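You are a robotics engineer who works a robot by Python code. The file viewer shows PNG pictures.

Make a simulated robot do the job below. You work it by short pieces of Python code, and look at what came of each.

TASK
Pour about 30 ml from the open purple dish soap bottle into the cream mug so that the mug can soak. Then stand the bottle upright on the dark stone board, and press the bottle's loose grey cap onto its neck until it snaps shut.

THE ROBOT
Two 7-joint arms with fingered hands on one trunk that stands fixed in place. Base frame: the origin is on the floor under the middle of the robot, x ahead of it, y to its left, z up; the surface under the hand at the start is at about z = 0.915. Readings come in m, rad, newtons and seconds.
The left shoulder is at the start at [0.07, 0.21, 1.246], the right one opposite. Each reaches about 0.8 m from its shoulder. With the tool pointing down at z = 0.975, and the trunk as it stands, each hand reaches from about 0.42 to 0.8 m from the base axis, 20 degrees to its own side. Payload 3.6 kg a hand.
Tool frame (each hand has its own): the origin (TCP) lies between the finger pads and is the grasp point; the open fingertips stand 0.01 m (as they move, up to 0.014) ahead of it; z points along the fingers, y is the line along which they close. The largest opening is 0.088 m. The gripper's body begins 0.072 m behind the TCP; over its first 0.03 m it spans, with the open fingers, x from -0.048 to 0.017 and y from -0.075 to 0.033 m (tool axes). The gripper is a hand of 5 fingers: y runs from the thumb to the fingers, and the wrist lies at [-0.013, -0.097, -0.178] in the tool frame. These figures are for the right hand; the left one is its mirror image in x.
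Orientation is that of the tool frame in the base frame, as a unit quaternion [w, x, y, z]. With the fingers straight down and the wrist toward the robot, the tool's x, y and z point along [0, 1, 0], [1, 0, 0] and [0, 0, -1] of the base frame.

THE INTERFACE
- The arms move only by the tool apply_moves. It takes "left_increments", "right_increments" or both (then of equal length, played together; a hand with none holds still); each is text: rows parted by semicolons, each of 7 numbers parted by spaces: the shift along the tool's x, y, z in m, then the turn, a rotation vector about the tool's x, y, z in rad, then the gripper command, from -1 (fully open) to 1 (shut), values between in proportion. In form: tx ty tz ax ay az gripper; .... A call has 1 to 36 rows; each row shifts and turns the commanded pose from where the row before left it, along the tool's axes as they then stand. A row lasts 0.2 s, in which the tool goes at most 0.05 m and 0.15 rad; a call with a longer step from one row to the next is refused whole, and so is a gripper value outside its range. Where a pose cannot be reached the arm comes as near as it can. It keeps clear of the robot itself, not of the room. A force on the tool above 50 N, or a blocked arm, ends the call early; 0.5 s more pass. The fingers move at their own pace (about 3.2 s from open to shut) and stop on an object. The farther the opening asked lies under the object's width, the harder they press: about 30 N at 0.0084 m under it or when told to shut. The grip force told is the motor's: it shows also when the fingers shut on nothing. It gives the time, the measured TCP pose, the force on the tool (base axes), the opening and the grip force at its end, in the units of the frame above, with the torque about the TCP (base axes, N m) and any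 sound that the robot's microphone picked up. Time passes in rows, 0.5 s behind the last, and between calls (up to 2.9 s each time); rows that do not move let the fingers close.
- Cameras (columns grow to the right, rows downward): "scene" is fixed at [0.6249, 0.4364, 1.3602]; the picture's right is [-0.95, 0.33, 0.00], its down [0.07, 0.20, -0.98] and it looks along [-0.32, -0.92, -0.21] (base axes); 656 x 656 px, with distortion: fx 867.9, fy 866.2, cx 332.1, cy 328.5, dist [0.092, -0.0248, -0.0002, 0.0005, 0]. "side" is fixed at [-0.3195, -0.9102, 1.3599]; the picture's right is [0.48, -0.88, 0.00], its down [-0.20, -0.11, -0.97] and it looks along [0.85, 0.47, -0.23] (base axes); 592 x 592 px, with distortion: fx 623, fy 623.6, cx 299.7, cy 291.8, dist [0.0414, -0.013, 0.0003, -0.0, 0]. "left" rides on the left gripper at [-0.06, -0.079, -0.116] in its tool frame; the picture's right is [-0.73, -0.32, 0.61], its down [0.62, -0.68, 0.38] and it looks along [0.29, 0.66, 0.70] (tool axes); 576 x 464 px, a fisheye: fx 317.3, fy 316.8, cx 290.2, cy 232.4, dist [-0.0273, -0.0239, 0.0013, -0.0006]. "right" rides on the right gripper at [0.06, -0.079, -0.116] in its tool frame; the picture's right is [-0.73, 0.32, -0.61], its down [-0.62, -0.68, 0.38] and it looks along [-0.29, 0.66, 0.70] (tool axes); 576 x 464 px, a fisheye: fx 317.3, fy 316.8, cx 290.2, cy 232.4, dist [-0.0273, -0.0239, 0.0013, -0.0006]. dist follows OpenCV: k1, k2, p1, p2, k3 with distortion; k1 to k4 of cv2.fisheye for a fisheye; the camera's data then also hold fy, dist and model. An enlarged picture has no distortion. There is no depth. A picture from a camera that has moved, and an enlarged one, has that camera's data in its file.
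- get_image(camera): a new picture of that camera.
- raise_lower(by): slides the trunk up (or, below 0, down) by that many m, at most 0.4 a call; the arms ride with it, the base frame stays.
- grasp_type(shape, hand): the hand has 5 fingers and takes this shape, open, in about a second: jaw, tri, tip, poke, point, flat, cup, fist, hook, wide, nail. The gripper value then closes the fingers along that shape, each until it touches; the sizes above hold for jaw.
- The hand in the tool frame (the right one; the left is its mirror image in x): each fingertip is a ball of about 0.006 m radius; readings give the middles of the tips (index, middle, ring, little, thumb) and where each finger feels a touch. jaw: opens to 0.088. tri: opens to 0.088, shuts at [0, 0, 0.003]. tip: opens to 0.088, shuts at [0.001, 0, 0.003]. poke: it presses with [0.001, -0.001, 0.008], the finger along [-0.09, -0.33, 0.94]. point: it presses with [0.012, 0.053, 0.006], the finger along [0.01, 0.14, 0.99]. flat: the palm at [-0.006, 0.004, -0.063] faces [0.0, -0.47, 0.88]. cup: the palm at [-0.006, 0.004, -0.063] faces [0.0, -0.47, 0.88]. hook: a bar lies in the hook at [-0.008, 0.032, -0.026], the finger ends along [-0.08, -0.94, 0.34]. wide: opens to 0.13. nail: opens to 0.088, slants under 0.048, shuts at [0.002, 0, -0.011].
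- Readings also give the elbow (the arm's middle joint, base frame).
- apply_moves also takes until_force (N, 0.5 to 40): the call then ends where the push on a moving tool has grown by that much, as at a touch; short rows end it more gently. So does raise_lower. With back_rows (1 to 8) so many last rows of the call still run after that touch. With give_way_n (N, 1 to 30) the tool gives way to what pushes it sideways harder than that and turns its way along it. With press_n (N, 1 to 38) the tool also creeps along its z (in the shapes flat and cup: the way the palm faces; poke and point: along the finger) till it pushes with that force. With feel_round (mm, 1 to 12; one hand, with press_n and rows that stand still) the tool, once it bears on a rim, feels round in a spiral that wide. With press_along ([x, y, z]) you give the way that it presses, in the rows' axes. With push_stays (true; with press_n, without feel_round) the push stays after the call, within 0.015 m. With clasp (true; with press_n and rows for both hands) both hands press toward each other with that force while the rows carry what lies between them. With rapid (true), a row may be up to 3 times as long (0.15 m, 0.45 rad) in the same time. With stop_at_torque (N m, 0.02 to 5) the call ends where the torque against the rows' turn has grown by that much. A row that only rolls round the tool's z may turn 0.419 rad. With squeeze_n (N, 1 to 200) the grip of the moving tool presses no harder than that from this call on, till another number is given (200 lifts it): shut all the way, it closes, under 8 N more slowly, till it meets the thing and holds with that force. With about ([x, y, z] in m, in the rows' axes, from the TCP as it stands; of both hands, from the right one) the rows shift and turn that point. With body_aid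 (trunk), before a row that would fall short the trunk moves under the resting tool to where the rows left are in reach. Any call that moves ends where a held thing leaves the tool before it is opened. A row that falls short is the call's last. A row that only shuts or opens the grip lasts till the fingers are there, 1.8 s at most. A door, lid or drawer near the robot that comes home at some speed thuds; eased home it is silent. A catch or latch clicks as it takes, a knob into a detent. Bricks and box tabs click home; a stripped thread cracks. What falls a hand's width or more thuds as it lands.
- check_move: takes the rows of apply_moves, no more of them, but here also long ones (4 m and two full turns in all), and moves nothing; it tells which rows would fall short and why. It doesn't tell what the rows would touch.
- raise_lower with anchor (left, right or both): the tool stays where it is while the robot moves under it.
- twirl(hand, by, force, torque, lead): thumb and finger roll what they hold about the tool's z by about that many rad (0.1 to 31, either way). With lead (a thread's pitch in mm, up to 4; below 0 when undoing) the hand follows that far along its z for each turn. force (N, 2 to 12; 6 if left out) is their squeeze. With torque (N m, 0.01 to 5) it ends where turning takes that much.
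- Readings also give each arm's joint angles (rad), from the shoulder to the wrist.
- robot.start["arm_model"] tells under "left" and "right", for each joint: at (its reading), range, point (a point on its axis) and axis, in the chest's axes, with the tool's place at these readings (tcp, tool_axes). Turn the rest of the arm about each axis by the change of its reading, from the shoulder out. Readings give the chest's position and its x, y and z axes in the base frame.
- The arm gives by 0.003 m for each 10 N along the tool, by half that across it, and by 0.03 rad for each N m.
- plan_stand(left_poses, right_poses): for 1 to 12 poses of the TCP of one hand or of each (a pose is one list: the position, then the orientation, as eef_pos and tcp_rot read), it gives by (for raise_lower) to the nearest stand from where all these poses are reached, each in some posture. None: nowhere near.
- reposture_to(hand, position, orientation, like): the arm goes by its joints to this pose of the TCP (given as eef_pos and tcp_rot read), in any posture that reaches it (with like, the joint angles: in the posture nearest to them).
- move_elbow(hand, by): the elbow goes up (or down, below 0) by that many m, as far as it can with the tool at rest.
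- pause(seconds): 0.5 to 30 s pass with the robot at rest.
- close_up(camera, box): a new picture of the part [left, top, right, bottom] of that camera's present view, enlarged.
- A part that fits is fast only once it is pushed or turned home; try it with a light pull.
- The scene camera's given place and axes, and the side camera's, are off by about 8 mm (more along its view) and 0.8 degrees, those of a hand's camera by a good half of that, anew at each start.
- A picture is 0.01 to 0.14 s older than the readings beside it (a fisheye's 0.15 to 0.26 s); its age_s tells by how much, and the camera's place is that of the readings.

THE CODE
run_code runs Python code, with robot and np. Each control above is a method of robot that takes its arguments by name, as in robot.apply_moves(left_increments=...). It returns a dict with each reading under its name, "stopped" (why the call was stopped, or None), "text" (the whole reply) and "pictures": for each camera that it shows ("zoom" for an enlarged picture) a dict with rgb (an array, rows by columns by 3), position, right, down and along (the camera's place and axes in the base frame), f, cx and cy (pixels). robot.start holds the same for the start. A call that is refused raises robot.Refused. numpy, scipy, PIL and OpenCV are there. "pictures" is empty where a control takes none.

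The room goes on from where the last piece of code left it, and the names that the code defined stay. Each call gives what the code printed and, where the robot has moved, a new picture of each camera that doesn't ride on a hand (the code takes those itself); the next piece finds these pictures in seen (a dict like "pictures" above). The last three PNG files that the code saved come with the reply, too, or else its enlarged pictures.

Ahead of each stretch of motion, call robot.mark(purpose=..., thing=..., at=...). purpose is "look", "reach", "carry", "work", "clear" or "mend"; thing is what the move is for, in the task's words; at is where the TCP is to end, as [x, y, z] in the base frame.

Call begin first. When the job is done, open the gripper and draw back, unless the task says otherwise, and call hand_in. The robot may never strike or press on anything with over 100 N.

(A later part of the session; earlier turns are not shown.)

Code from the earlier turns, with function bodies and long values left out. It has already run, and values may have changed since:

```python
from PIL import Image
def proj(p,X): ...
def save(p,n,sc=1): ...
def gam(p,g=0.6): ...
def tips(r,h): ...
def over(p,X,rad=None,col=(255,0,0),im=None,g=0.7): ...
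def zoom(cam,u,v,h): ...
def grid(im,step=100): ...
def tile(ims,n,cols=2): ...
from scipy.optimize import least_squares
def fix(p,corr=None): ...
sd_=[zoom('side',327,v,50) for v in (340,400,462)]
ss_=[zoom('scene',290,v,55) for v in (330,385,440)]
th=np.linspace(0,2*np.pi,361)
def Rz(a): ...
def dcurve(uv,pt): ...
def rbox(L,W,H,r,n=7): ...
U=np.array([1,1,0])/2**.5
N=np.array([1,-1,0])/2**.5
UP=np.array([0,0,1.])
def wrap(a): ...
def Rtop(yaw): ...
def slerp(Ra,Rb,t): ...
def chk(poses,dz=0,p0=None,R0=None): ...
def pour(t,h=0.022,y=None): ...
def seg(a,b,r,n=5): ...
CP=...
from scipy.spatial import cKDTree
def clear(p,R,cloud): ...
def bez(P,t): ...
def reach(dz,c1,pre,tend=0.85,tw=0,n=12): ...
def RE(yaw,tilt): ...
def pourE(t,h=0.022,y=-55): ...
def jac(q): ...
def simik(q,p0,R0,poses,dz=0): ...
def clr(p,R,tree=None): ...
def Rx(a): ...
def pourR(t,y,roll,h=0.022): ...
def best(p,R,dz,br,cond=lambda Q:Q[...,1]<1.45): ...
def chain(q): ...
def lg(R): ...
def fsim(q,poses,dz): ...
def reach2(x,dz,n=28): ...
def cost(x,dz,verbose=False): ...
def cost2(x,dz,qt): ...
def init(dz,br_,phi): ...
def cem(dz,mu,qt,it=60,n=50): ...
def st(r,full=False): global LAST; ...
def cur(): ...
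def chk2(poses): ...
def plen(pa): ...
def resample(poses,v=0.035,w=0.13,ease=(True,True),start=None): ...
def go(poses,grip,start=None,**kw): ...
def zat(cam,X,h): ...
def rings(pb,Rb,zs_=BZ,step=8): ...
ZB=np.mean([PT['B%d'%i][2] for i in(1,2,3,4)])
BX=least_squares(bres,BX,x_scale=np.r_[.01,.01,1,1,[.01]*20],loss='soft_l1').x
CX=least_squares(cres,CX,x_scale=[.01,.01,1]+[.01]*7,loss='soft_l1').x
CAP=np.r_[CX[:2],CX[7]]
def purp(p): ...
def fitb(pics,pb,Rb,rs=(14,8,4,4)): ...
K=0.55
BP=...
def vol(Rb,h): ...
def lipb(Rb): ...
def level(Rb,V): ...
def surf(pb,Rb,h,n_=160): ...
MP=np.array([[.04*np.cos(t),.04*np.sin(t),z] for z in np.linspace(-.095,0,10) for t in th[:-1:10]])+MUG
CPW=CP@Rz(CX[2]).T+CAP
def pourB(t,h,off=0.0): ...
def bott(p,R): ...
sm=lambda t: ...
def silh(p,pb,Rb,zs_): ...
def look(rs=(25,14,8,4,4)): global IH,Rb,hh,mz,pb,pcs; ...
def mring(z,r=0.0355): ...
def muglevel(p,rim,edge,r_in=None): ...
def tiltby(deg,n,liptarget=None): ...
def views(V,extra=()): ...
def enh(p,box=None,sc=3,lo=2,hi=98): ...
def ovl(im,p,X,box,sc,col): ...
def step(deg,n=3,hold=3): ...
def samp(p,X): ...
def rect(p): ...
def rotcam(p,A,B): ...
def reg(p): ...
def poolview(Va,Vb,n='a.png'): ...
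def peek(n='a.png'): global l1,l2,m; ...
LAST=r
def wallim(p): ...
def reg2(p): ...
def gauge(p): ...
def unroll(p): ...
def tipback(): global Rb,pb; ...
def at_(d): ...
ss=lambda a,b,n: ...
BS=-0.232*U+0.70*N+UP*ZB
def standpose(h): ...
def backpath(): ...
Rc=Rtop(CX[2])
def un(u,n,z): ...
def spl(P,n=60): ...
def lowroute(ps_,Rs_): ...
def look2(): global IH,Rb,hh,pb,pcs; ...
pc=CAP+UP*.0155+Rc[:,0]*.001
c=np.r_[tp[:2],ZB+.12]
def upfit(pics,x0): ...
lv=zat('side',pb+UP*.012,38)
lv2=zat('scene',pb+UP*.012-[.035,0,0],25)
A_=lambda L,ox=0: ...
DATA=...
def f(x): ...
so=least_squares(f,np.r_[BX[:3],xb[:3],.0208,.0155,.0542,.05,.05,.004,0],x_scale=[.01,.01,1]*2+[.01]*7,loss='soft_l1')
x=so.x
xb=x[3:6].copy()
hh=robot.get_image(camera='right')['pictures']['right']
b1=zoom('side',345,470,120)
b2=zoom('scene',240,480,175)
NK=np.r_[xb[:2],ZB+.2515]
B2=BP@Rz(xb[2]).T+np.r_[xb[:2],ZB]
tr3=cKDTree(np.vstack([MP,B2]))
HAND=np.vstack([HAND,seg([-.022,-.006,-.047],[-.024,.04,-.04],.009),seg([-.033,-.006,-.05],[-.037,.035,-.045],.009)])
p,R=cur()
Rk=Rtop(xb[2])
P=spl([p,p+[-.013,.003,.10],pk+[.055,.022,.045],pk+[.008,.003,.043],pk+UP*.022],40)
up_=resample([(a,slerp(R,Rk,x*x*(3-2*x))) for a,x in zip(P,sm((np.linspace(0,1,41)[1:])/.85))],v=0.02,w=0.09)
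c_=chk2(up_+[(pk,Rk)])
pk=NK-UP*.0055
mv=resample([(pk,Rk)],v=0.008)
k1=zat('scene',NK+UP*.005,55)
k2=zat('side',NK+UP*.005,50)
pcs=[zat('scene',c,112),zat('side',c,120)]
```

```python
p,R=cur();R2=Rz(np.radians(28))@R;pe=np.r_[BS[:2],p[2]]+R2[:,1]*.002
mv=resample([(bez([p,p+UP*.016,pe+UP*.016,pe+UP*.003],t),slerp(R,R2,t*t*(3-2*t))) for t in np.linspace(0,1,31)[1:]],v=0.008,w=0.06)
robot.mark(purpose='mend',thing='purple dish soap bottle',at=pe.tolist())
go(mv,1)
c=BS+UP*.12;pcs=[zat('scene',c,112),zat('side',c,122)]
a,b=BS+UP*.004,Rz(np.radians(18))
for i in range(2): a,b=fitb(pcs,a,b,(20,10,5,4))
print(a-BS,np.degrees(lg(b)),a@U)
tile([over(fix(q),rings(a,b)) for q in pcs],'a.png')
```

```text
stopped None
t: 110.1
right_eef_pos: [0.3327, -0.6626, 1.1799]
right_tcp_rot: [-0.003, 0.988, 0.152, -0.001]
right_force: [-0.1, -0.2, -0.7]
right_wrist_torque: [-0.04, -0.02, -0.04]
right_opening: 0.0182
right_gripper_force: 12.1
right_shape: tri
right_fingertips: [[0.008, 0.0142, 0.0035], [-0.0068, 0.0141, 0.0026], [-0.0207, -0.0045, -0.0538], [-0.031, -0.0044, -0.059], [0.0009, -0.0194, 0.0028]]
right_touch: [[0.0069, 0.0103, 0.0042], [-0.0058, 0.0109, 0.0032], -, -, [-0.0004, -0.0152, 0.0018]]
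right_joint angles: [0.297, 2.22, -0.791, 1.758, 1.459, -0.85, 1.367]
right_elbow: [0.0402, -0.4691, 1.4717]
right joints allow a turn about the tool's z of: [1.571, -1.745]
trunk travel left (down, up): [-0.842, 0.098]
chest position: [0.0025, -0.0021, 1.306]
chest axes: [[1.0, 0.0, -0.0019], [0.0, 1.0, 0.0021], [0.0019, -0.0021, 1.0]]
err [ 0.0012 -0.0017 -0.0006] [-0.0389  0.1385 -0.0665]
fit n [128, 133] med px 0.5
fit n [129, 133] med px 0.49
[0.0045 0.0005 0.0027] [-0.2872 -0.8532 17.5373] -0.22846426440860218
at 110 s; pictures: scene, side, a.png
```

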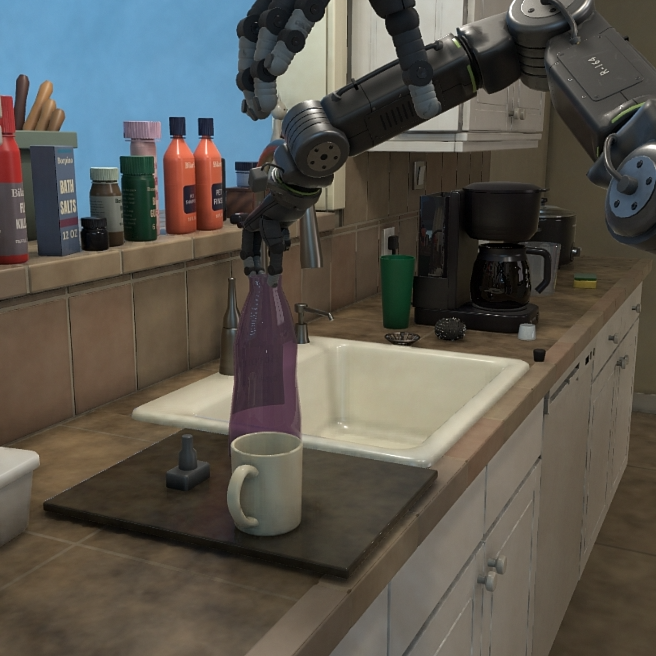

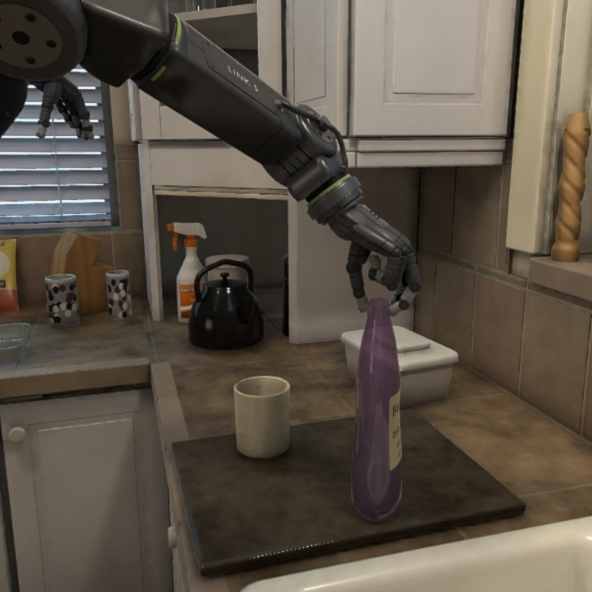

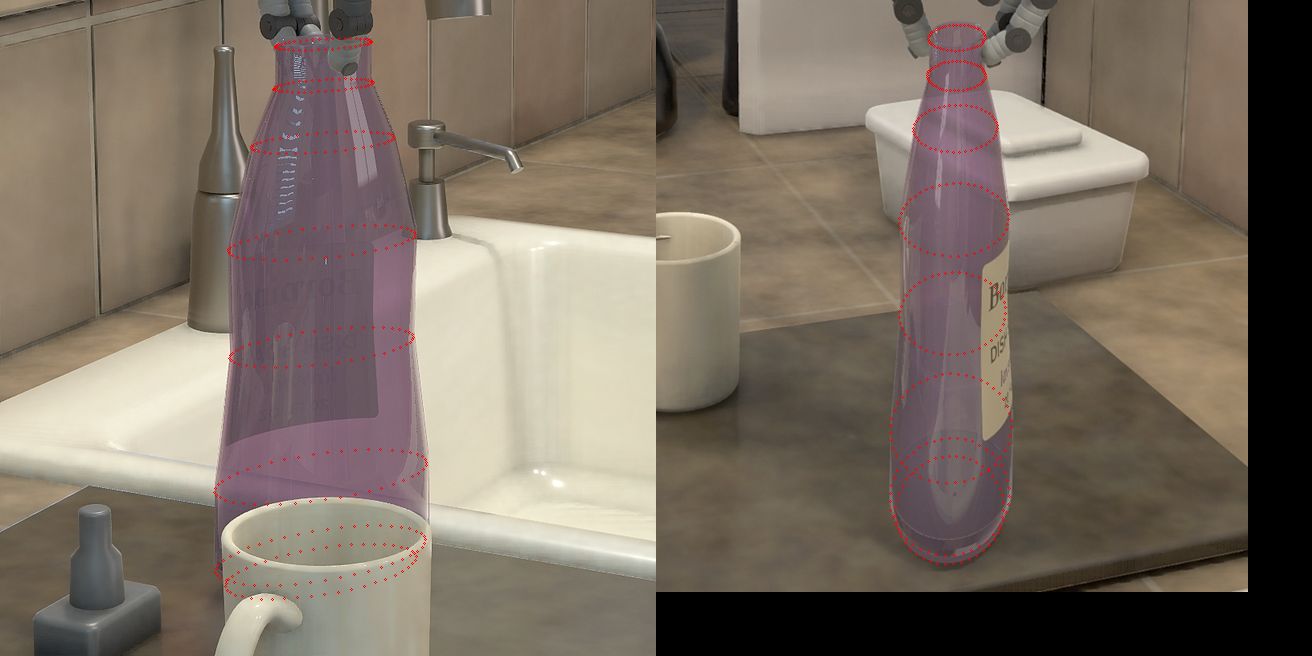

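```python
p,R=cur()
go([(p-UP*.0012*k,R) for k in range(1,7)],1,until_force=2.0)
robot.mark(purpose='clear',thing='purple dish soap bottle',at=(p+UP*.03).tolist())
st(robot.apply_moves(right_increments='0 0 0 0 0 0 -0.4'))
pcs=[zat('scene',c,112),zat('side',c,122)]
a,b=BS.copy(),Rz(np.radians(18))
for i in range(2): a,b=fitb(pcs,a,b,(20,10,5,4))
print(a,a-BS,np.degrees(lg(b)),a@U);pb,Rb=a,b
B1=BP@Rb.T+pb;tr2=cKDTree(np.vstack([MP,B1]))
p,R=cur()
P=spl([p,p+UP*.022+R[:,0]*.006,p+UP*.035+R[:,0]*.05,np.r_[pc[:2],1.16]+U*.002,np.r_[pc[:2],1.07]+U*.006,pc+UP*.04],50)
dn=resample([(a,slerp(R,Rc,x*x*(3-2*x))) for a,x in zip(P,sm((np.linspace(0,1,51)[1:]-.08)/.6))],v=0.022,w=0.09)
print(len(dn),np.round([clr(*a,tr2) for a in dn+[(pc,Rc)]],3));print(chk2(dn+[(pc,Rc)]))
tile([over(fix(q),rings(pb,Rb)) for q in pcs],'a.png')
```

```text
stopped stopped in row 5 (right hand): the force on the tool changed by as much as was asked; the commanded pose now lies on the row's line, as far along as the tool got
t: 111.7
right_eef_pos: [0.3319, -0.6633, 1.1781]
right_tcp_rot: [-0.004, 0.988, 0.156, -0.001]
right_force: [-0.1, -0.4, -0.6]
right_wrist_torque: [0.01, -0.04, -0.01]
right_opening: 0.0183
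right_gripper_force: 11.9
right_shape: tri
right_fingertips: [[0.008, 0.0142, 0.0035], [-0.0068, 0.0141, 0.0026], [-0.0207, -0.0045, -0.0538], [-0.031, -0.0044, -0.059], [0.0009, -0.0194, 0.0028]]
right_touch: [[0.007, 0.0107, 0.0038], [-0.0061, 0.0107, 0.0028], -, -, [0.001, -0.0154, 0.0025]]
right_joint angles: [0.288, 2.222, -0.798, 1.759, 1.459, -0.831, 1.365]
right_elbow: [0.0414, -0.4665, 1.475]
right joints allow a turn about the tool's z of: [1.571, -1.745]
trunk travel left (down, up): [-0.843, 0.097]
chest position: [0.0025, -0.0016, 1.3065]
chest axes: [[1.0, 0.0, -0.0018], [0.0, 1.0, 0.0021], [0.0018, -0.0021, 1.0]]
stopped in row 5 (right hand): the force on the tool changed by as much as was asked; the commanded pose now lies on the row's line, as far along as the tool got
err [-0.0008 -0.0007  0.0054] [0.1137 0.016  0.4528]
stopped None
t: 113.5
right_eef_pos: [0.3315, -0.6628, 1.178]
right_tcp_rot: [-0.003, 0.988, 0.156, -0.001]
right_force: [0.2, -0.4, 0.3]
right_mean force: [-0.02, -0.25, 0.17]
right_wrist_torque: [0.01, -0.02, -0.02]
right_opening: 0.0639
right_gripper_force: 0.0
right_shape: tri
right_fingertips: [[0.0078, 0.037, 0.0041], [-0.0062, 0.0376, 0.0025], [-0.0212, -0.0067, -0.0472], [-0.0318, -0.0086, -0.0531], [0.0002, -0.038, 0.0034]]
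right_joint angles: [0.288, 2.222, -0.798, 1.761, 1.457, -0.831, 1.367]
right_elbow: [0.0414, -0.4665, 1.475]
right joints allow a turn about the tool's z of: [1.571, -1.745]
trunk travel left (down, up): [-0.843, 0.097]
chest position: [0.0024, -0.0013, 1.3065]
chest axes: [[1.0, 0.0, -0.0017], [0.0, 1.0, 0.0018], [0.0017, -0.0018, 1.0]]
fit n [122, 133] med px 0.5
fit n [122, 133] med px 0.5
[ 0.3372 -0.6575  0.9306] [ 0.0063  0.0015 -0.0004] [ 0.0994 -0.3489 17.9204] -0.22648135850022622
18 [0.025 0.03  0.038 0.045 0.051 0.06  0.064 0.064 0.065 0.066 0.063 0.055 0.048 0.04  0.036 0.03  0.025 0.023 0.02 ]
every row is in reach
at 114 s; pictures: scene, side, a.png
```

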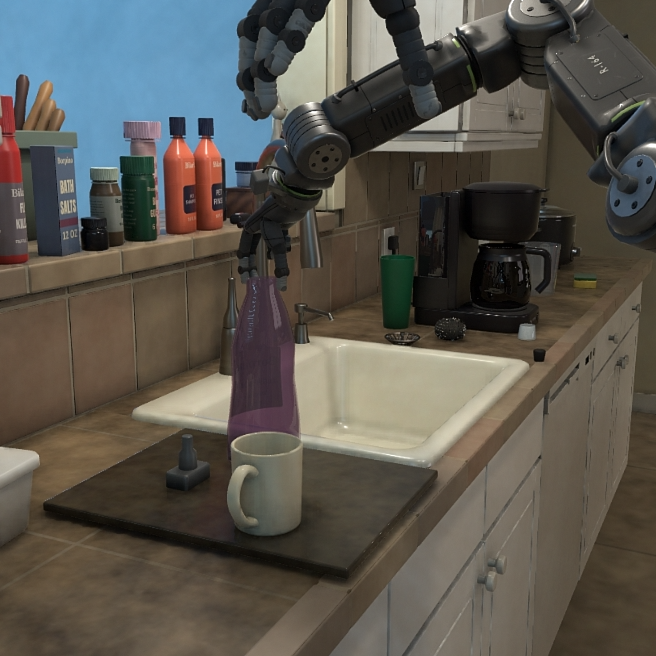

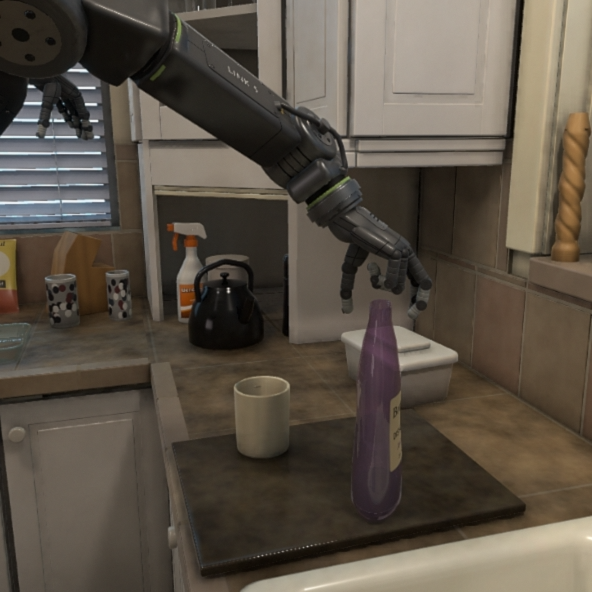

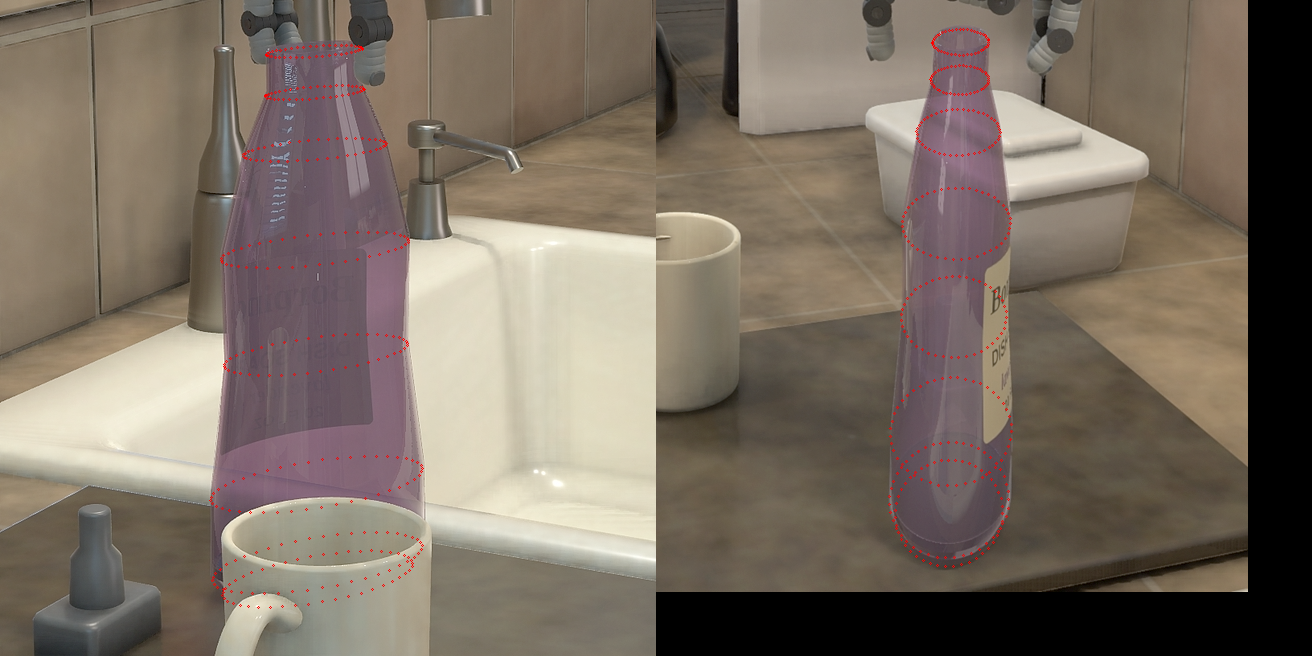

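```python
robot.mark(purpose='reach',thing='grey cap',at=pc.tolist())
go(dn+[dn[-1]],-0.4)
k1=zat('scene',CAP+UP*.04,55);k2=zat('side',CAP+UP*.04,50)
tile([grid(over(fix(q),tips(LAST,'right'),.006,(0,255,255),over(fix(q),CPW[::3])),50) for q in(k1,k2)],'a.png')
NK=pb+Rb@[0,0,.2515]
n1=zat('scene',NK-UP*.008,30);n2=zat('side',NK-UP*.008,28)
tile([grid(gam(q),50) for q in(n1,n2)],'b.png')
```

```text
stopped None
t: 117.6
right_eef_pos: [0.4524, -0.6106, 0.9882]
right_tcp_rot: [0.001, 0.923, 0.385, -0.003]
right_force: [0.1, -0.2, -0.3]
right_wrist_torque: [-0.01, 0.02, -0.02]
right_opening: 0.064
right_gripper_force: 0.1
right_shape: tri
right_fingertips: [[0.0078, 0.037, 0.0041], [-0.0062, 0.0376, 0.0025], [-0.021, -0.0059, -0.0465], [-0.0306, -0.007, -0.0522], [0.0002, -0.038, 0.0034]]
right_joint angles: [-0.738, 1.772, 0.093, 1.522, 0.962, -0.592, 1.367]
right_elbow: [0.1342, -0.5104, 1.3343]
right joints allow a turn about the tool's z of: [1.047, -0.349]
trunk travel left (down, up): [-0.843, 0.097]
chest position: [0.0024, -0.0025, 1.3063]
chest axes: [[1.0, 0.0, -0.0023], [0.0, 1.0, 0.0019], [0.0023, -0.0019, 1.0]]
err [ 0.0025 -0.001   0.001 ] [-0.2384  0.2728 -0.1492]
at 118 s; pictures: scene, side, a.png, b.png
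```

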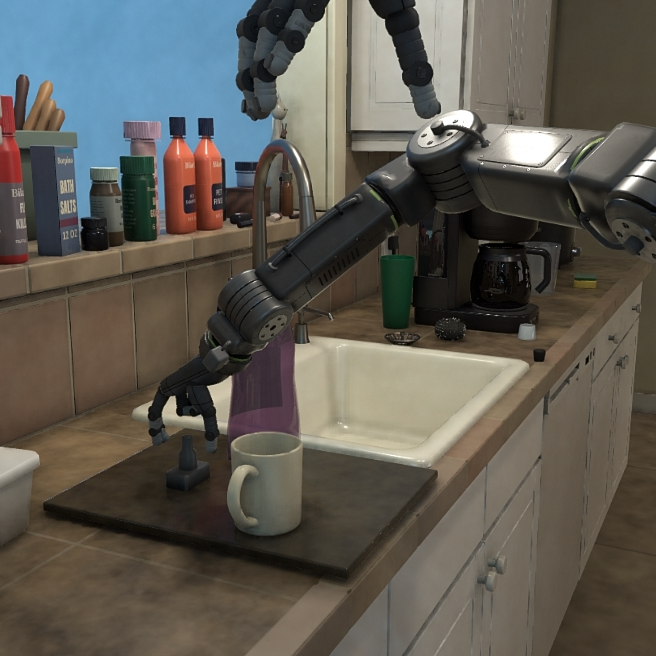

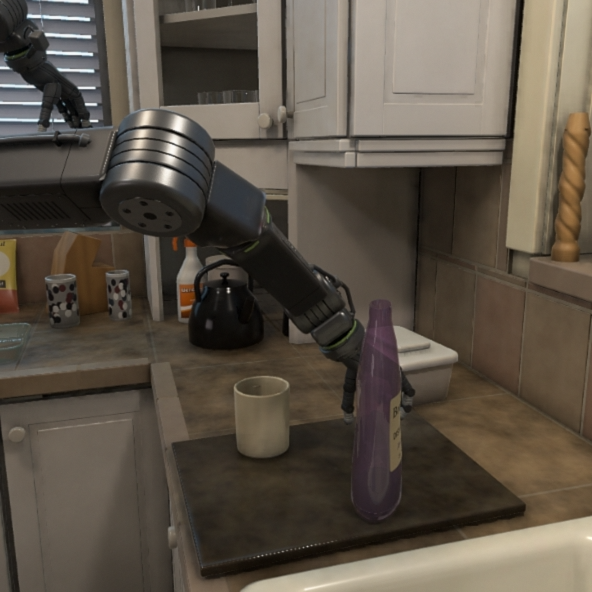

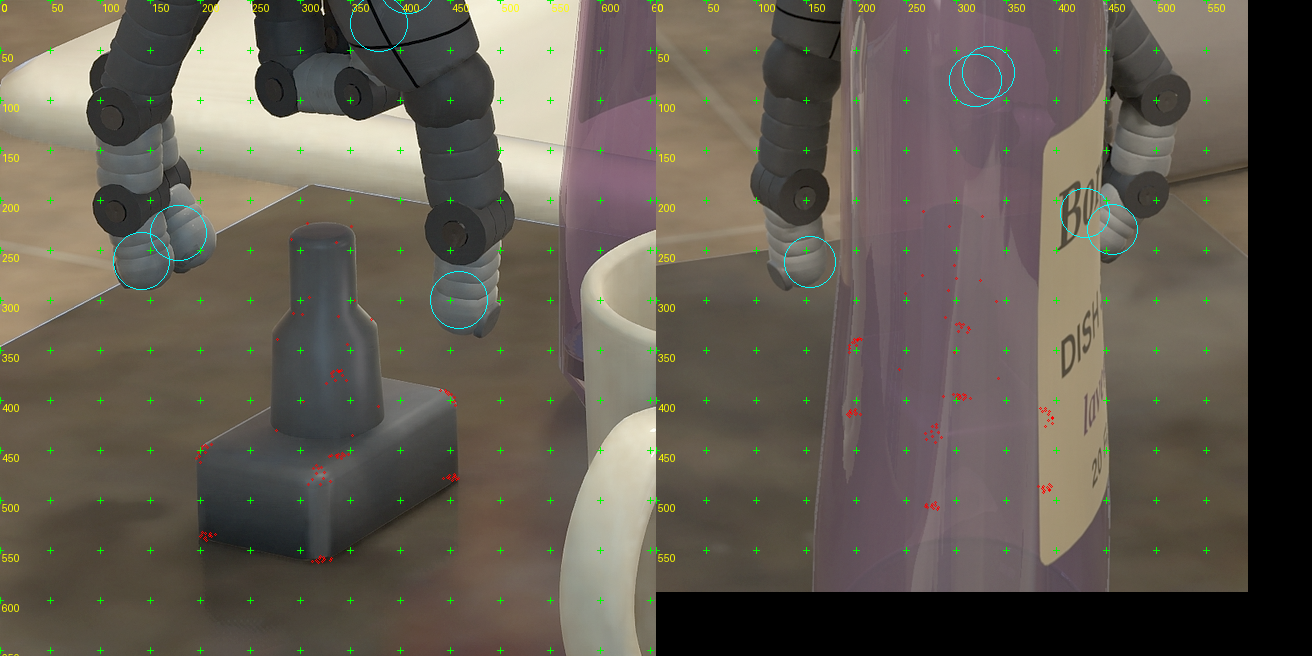

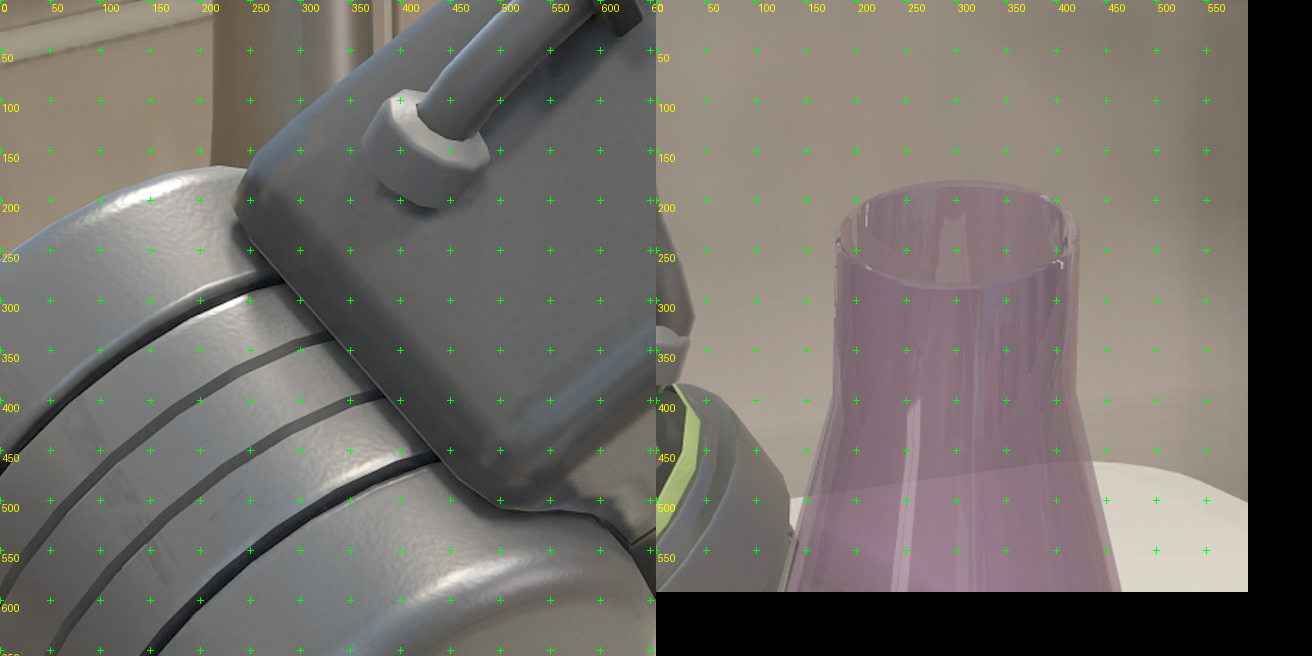

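```python
pc=CAP+UP*.0158+Rc[:,0]*.001+N*.002
mv=resample([(pc,Rc)],v=0.009)
robot.mark(purpose='reach',thing='grey cap',at=pc.tolist())
go(mv+[mv[-1]]*3,[-0.4]*len(mv)+[1]*3,squeeze_n=28)
k1=zat('scene',CAP+UP*.04,55)
hh=robot.get_image(camera='right')['pictures']['right'];hh['cam']='right'
tile([over(fix(k1),CPW[::3]),over(fix(hh),CPW[::3])],'a.png')
```

```text
stopped None
t: 121.9
right_eef_pos: [0.4499, -0.6097, 0.9464]
right_tcp_rot: [0.0, 0.923, 0.384, 0.003]
right_force: [-0.1, 0.4, 0.3]
right_mean force: [0.22, -0.18, 0.44]
right_wrist_torque: [0.0, 0.01, 0.03]
right_opening: 0.0207
right_gripper_force: 28.2
right_shape: tri
right_fingertips: [[0.0085, 0.0156, 0.0047], [-0.0085, 0.017, 0.0029], [-0.0208, -0.0069, -0.0512], [-0.0302, -0.007, -0.0568], [0.0005, -0.0222, 0.0016]]
right_touch: [[0.0079, 0.0137, 0.0033], [-0.0079, 0.0137, 0.003], -, -, [-0.0009, -0.0198, 0.0018]]
right_joint angles: [-1.049, 1.836, 0.236, 1.45, 0.848, -0.468, 1.58]
right_elbow: [0.1595, -0.5053, 1.3276]
right joints allow a turn about the tool's z of: [0.698, -0.698]
trunk travel left (down, up): [-0.843, 0.097]
chest position: [0.0023, -0.0026, 1.3063]
chest axes: [[1.0, 0.0, -0.0022], [0.0, 1.0, 0.0019], [0.0022, -0.0019, 1.0]]
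err [-0.0014  0.0013 -0.0011] [ 0.1328 -0.3172 -0.255 ]
at 122 s; pictures: scene, side, a.png
```

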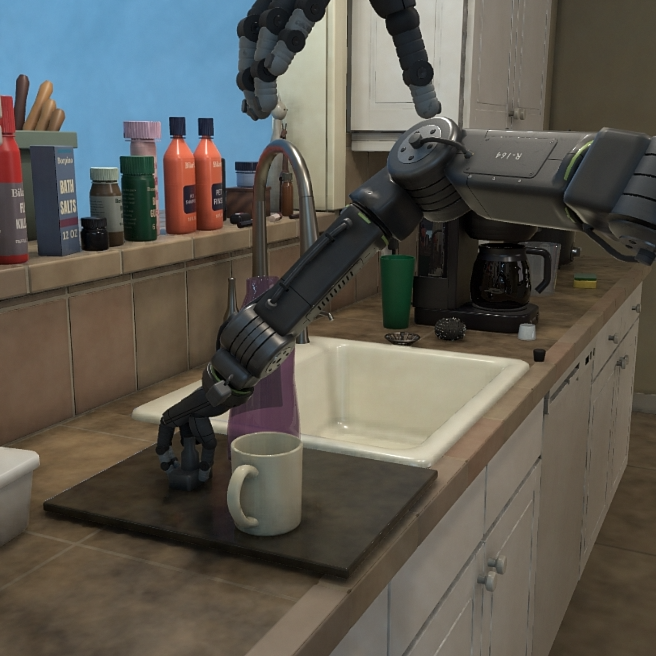

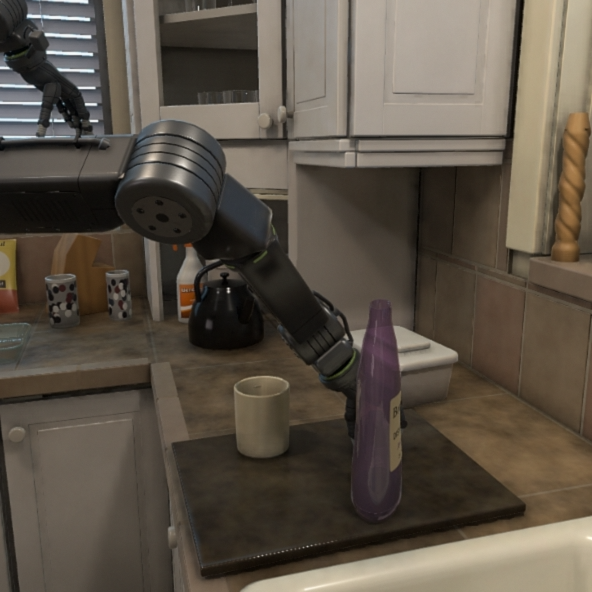

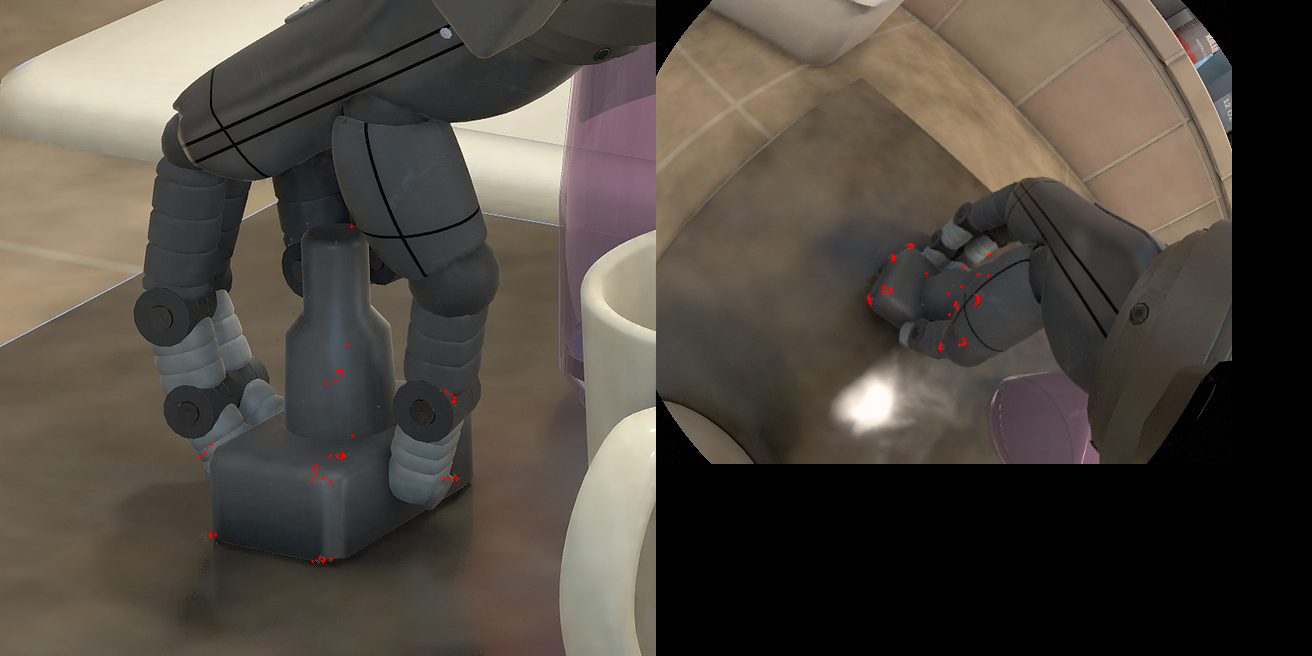

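```python
import inspect
print(cur())
print(LAST['text'])
print(NK,pb,Rb)
```

```text
(array([ 0.4499, -0.6097,  0.9464]), array([[ 0.7049,  0.7093,  0.0055],
       [ 0.7093, -0.7049,  0.0023],
       [ 0.0055,  0.0023, -1.    ]]))
t: 121.9
left_eef_pos: [0.4524, -0.0353, 1.3796]
left_tcp_rot: [-0.001, 0.707, 0.707, 0.0]
left_force: [-0.8, -0.5, -0.1]
left_mean force: [0.03, 0.15, -0.13]
left_wrist_torque: [0.04, 0.03, -0.01]
left_opening: 0.0875
left_gripper_force: 0.2
left_shape: jaw
left_fingertips: [[-0.0045, 0.0485, 0.0018], [0.009, 0.05, 0.0028], [0.0232, 0.0504, 0.0002], [0.0358, 0.0484, -0.0161], [0.0003, -0.0497, 0.0005]]
left_joint angles: [2.471, 0.25, -1.775, 1.674, 1.806, -1.41, 1.381]
left_elbow: [0.2614, 0.2561, 1.5411]
right_eef_pos: [0.4499, -0.6097, 0.9464]
right_tcp_rot: [0.0, 0.923, 0.384, 0.003]
right_force: [-0.1, 0.4, 0.3]
right_mean force: [0.22, -0.18, 0.44]
right_wrist_torque: [0.0, 0.01, 0.03]
right_opening: 0.0207
right_gripper_force: 28.2
right_shape: tri
right_fingertips: [[0.0085, 0.0156, 0.0047], [-0.0085, 0.017, 0.0029], [-0.0208, -0.0069, -0.0512], [-0.0302, -0.007, -0.0568], [0.0005, -0.0222, 0.0016]]
right_touch: [[0.0079, 0.0137, 0.0033], [-0.0079, 0.0137, 0.003], -, -, [-0.0009, -0.0198, 0.0018]]
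right_joint angles: [-1.049, 1.836, 0.236, 1.45, 0.848, -0.468, 1.58]
right_elbow: [0.1595, -0.5053, 1.3276]
right joints allow a turn about the tool's z of: [0.698, -0.698]
trunk travel left (down, up): [-0.843, 0.097]
chest position: [0.0023, -0.0026, 1.3063]
chest axes: [[1.0, 0.0, -0.0022], [0.0, 1.0, 0.0019], [0.0022, -0.0019, 1.0]]
[ 0.3357 -0.6581  1.1821] [ 0.3372 -0.6575  0.9306] [[ 0.9515 -0.3077 -0.0057]
 [ 0.3077  0.9515 -0.0027]
 [ 0.0063  0.0008  1.    ]]
at 122 s; pictures: none, as the robot has not moved
```

```python
p0,R0=cur()
Rn=Rtop(np.radians(18))
CO=np.array([-0.001,-0.003,0.015])   # cap bottom centre in tool frame
NK=np.array([0.3362,-0.658,1.183])
pn=NK+UP*0.010-Rn@CO
print(pn)
P=[p0+UP*z for z in np.linspace(0.01,0.18,18)]
B=[p0+UP*0.18,p0+UP*0.30,pn+UP*0.075,pn]
P+= [bez(B,t) for t in np.linspace(0,1,41)[1:]]
ts=np.r_[np.zeros(18),np.clip(np.linspace(0,1,41)[1:]/0.8,0,1)]
poses=[(p,slerp(R0,Rn,sm(t))) for p,t in zip(P,ts)]
path=resample(poses,v=0.03,w=0.1)
for p,R in path: print(p.round(4), np.round(np.linalg.norm((p+R@CO-NK)[:2]),4), np.round((p+R@CO-NK)[2],4))
print(len(path),chk2(path))
```

```text
[ 0.3381 -0.6605  1.208 ]
[ 0.4499 -0.6097  0.9577] 0.1216 -0.2403
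[ 0.4499 -0.6097  0.9803] 0.1216 -0.2177
[ 0.4499 -0.6097  1.0085] 0.1216 -0.1895
[ 0.4499 -0.6097  1.0367] 0.1216 -0.1613
[ 0.4499 -0.6097  1.065 ] 0.1216 -0.133
[ 0.4499 -0.6097  1.0932] 0.1216 -0.1048
[ 0.4499 -0.6097  1.1214] 0.1216 -0.0766
[ 0.4484 -0.6104  1.1496] 0.12 -0.0484
[ 0.4424 -0.6131  1.177 ] 0.1135 -0.021
[ 0.4312 -0.6182  1.2024] 0.1015 0.0043
[ 0.415  -0.6255  1.2242] 0.0838 0.0262
[ 0.3941 -0.6351  1.2403] 0.061 0.0423
[ 0.3695 -0.6462  1.2469] 0.0343 0.0489
[ 0.3486 -0.6557  1.2387] 0.0116 0.0407
[ 0.3391 -0.6601  1.2192] 0.0011 0.0212
[ 0.3381 -0.6605  1.208 ] 0.0 0.01
16 every row is in reach
at 122 s; pictures: scene, side
```

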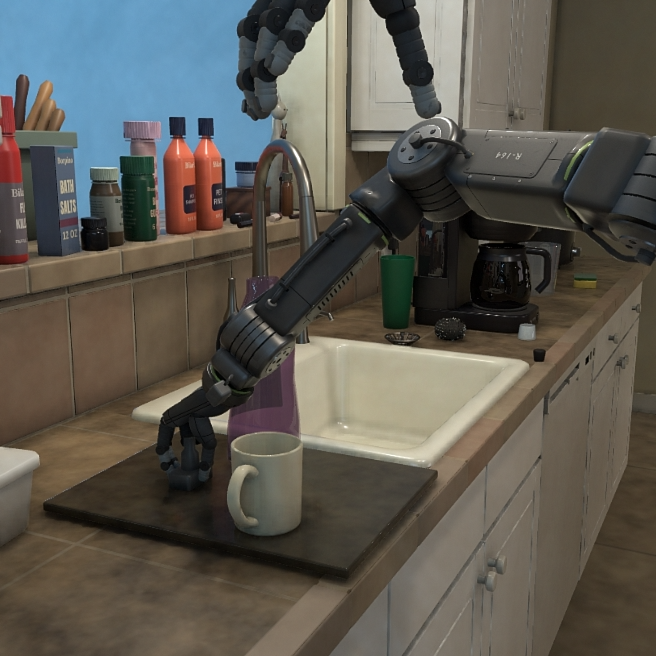

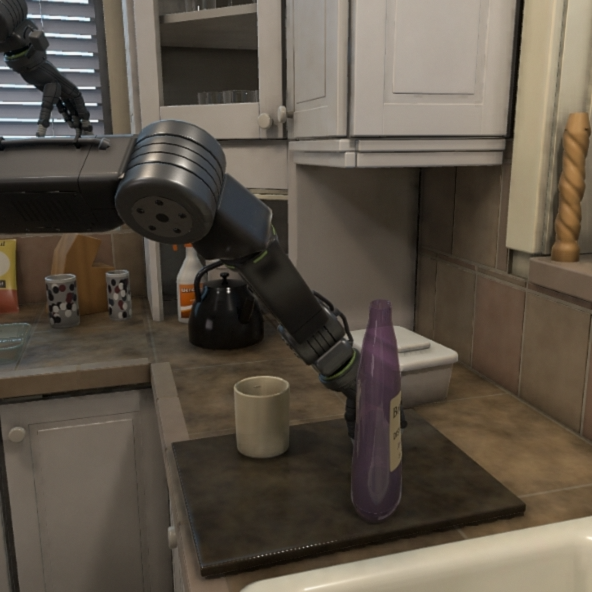

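```python
cl=[round(float(clr(p,R,tr2)),3) for p,R in path];print(cl)
assert min(cl[:-1])>0.012
robot.mark(purpose='carry',thing='grey cap',at=[float(x) for x in pn])
r=go(path,1.0)
a=zat('scene',NK+UP*0.015,55);b=zat('side',NK+UP*0.015,50)
c=robot.get_image(camera='right')['pictures']['right'];c['cam']='right'
tile([gam(a,.6),gam(b,.6),gam(c,.6)],'a.png',2)
```

```text
[0.02, 0.022, 0.027, 0.034, 0.039, 0.046, 0.055, 0.058, 0.064, 0.075, 0.072, 0.069, 0.067, 0.058, 0.041, 0.034]
stopped None
t: 125.6
right_eef_pos: [0.3387, -0.6602, 1.2069]
right_tcp_rot: [-0.001, 0.987, 0.159, 0.003]
right_force: [-1.1, 0.1, 0.0]
right_wrist_torque: [0.0, 0.01, -0.03]
right_opening: 0.0204
right_gripper_force: 28.3
right_shape: tri
right_fingertips: [[0.0085, 0.0159, 0.0031], [-0.0025, 0.0172, 0.0027], [-0.0208, -0.0038, -0.0551], [-0.0308, -0.0039, -0.0587], [-0.0019, -0.0233, 0.0022]]
right_touch: [[0.0094, 0.0119, 0.0027], [-0.003, 0.0141, 0.0033], -, -, [-0.0008, -0.0206, 0.0025]]
right_joint angles: [0.305, 2.246, -0.742, 1.738, 1.518, -0.881, 1.3]
right_elbow: [0.0377, -0.4632, 1.4811]
right joints allow a turn about the tool's z of: [1.396, -1.745]
trunk travel left (down, up): [-0.843, 0.097]
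chest position: [0.0022, -0.0016, 1.3061]
chest axes: [[1.0, 0.0, -0.0018], [0.0, 1.0, 0.0019], [0.0018, -0.0019, 1.0]]
err [ 0.0006  0.0003 -0.0011] [ 0.167  -0.3217  0.3028]
at 126 s; pictures: scene, side, a.png
```

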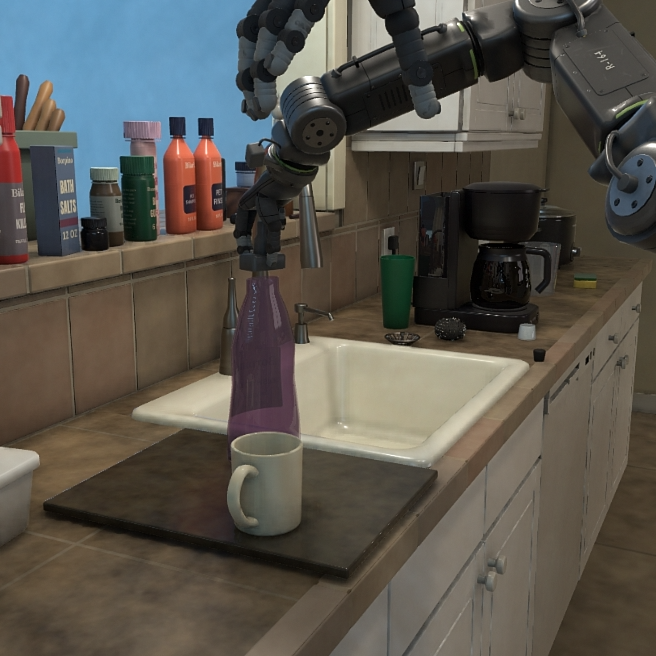

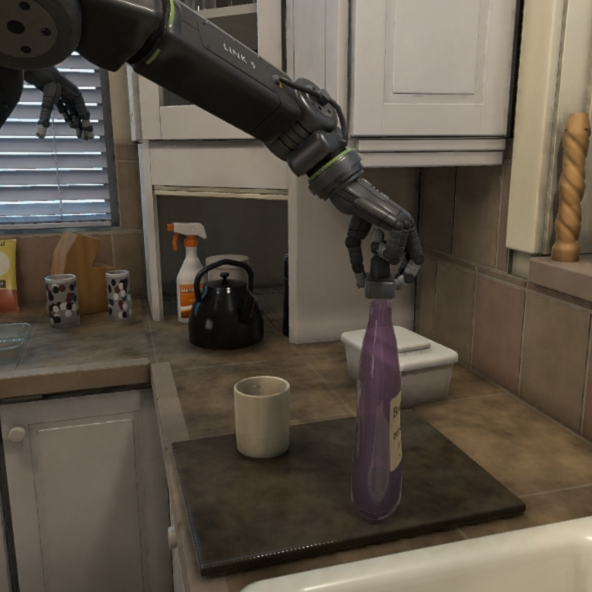

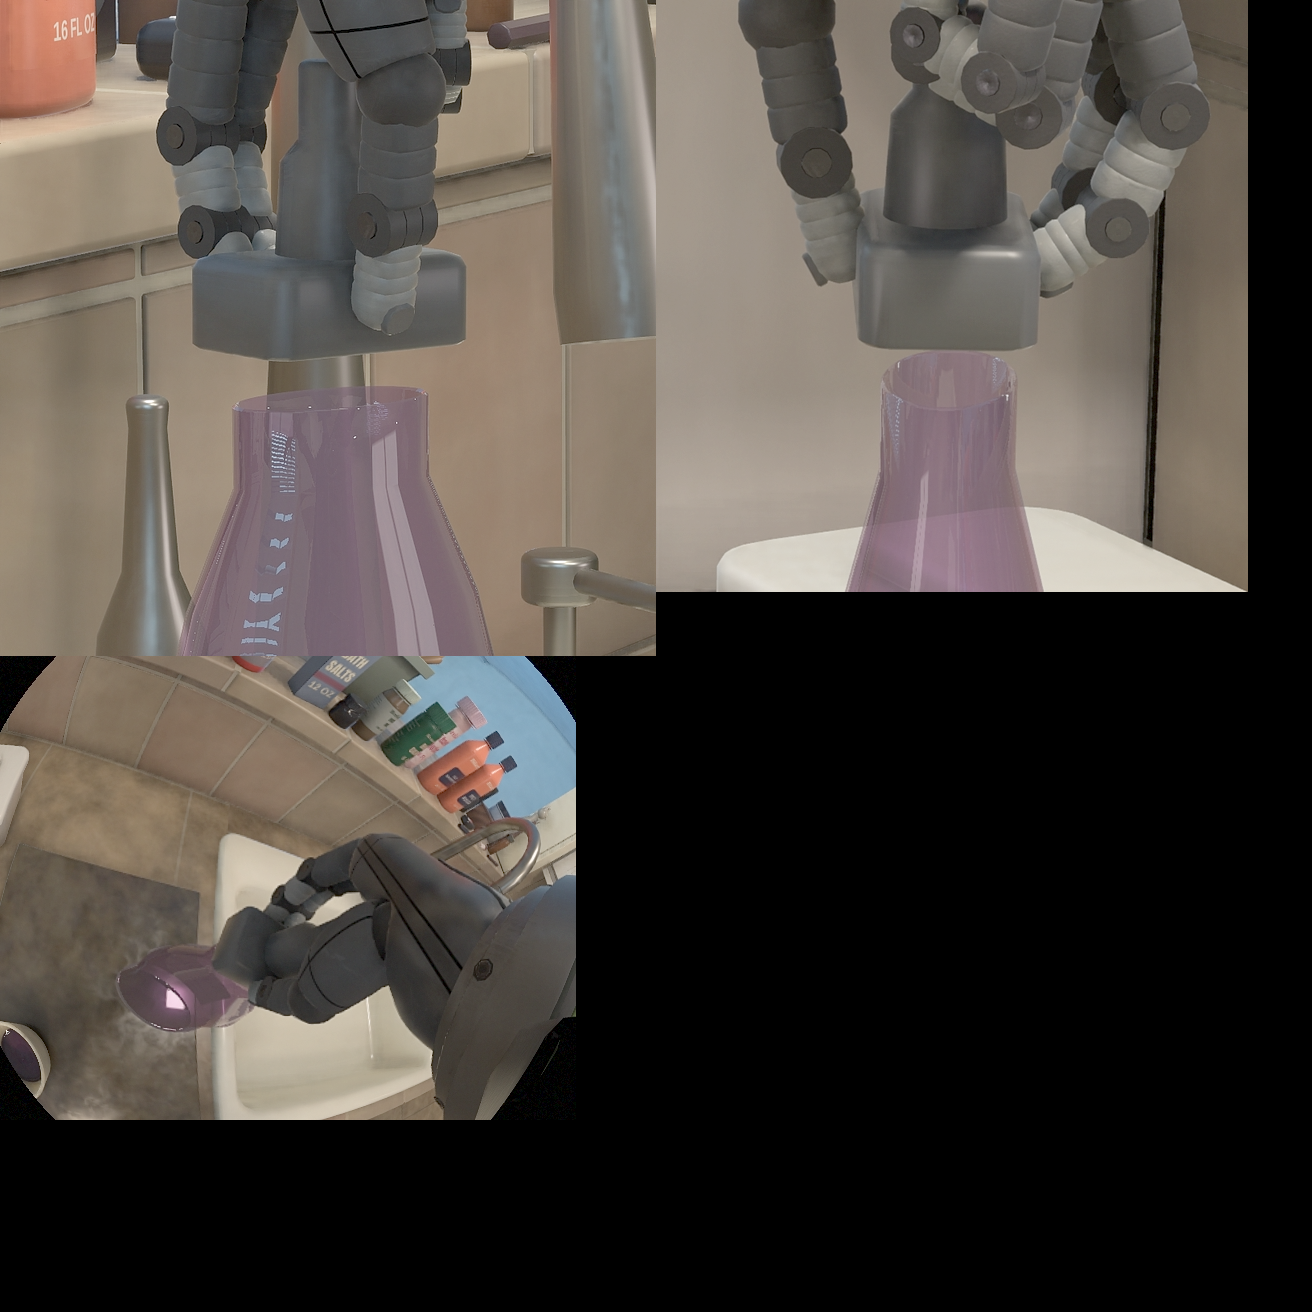

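```python
p,R=cur()
t=np.linspace(0,2*np.pi,60)
def neck(NK,yaw,dz=0): return NK+np.c_[.024*np.cos(t),.0132*np.sin(t),0*t+dz]@Rz(yaw).T
Rcap=R@np.diag([1,-1,-1])
pcap=p+R@CO
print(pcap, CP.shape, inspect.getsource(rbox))
ims=[]
for z in (a,b):
    f=fix(z);im=over(f,neck(NK,np.radians(17.9)),col=(0,255,0),g=.6)
    im=over(f,CP[::1]@Rcap.T+pcap,col=(255,0,0),im=im)
    ims.append(im)
tile(ims,'a.png',2)
c2=zat('right',NK+UP*0.005,70)
tile([gam(c2,.6)],'b.png',1)
```

```text
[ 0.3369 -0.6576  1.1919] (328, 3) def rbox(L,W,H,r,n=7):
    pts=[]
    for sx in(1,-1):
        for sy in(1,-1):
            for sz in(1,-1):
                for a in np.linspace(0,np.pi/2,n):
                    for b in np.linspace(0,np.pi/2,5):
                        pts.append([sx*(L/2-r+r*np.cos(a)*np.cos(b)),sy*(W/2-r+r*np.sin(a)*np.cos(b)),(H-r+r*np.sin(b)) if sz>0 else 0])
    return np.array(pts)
at 126 s; pictures: a.png, b.png
```

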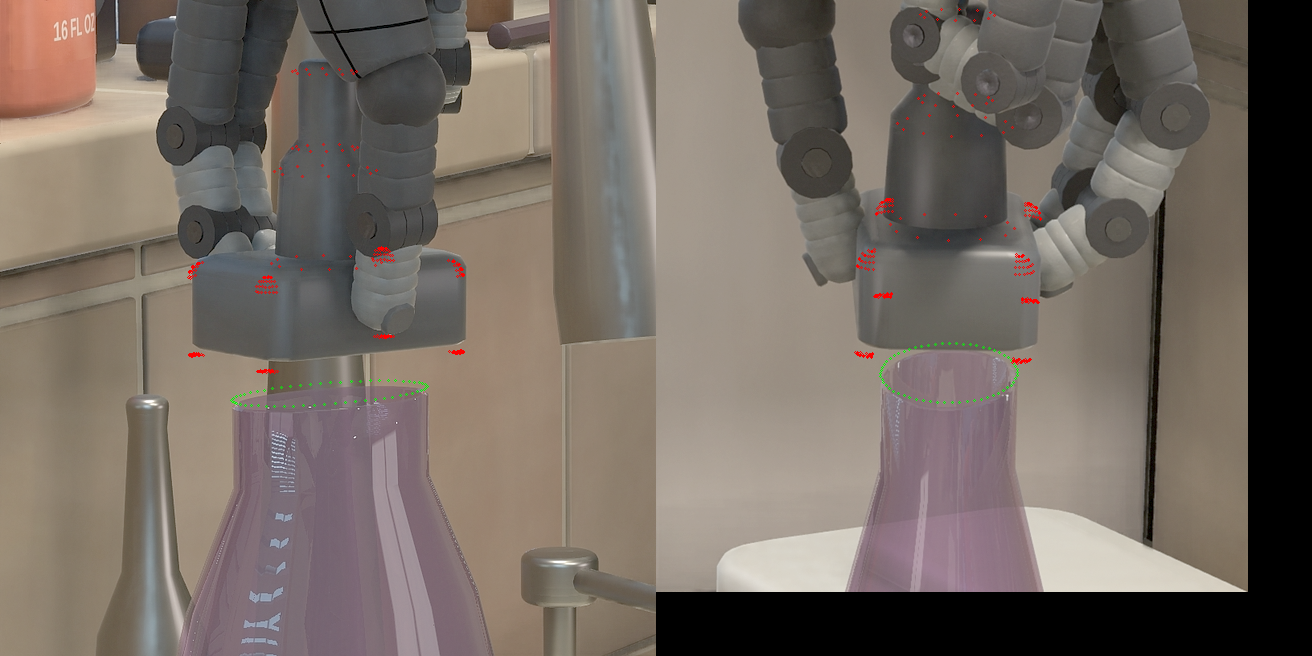

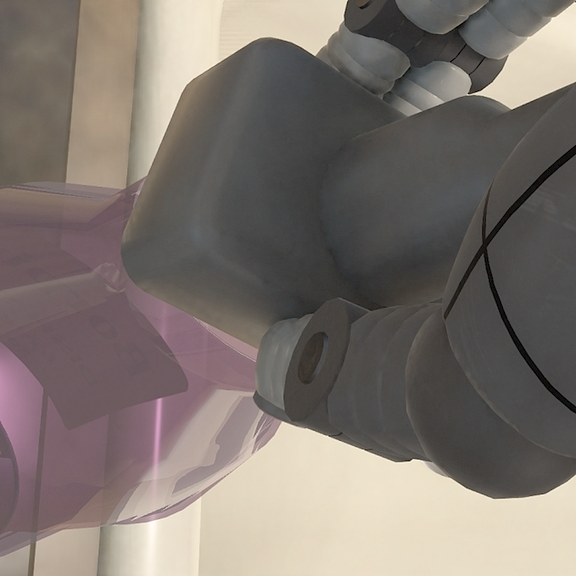

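```python
print(CX)
a=zat('scene',NK+UP*0.025,50);b=zat('side',NK+UP*0.025,48)
def big(z,s=2): return np.array(Image.fromarray(gam(z,.6)).resize((z['rgb'].shape[1]*s,z['rgb'].shape[0]*s),Image.BICUBIC))
Image.fromarray(big(a)).save('a.png');Image.fromarray(big(b)).save('b.png')
```

```text
[ 0.4492 -0.6103  0.793   0.0528  0.0326  0.0203  0.0027  0.9317  0.0121  0.0619]
at 126 s; pictures: a.png, b.png
```

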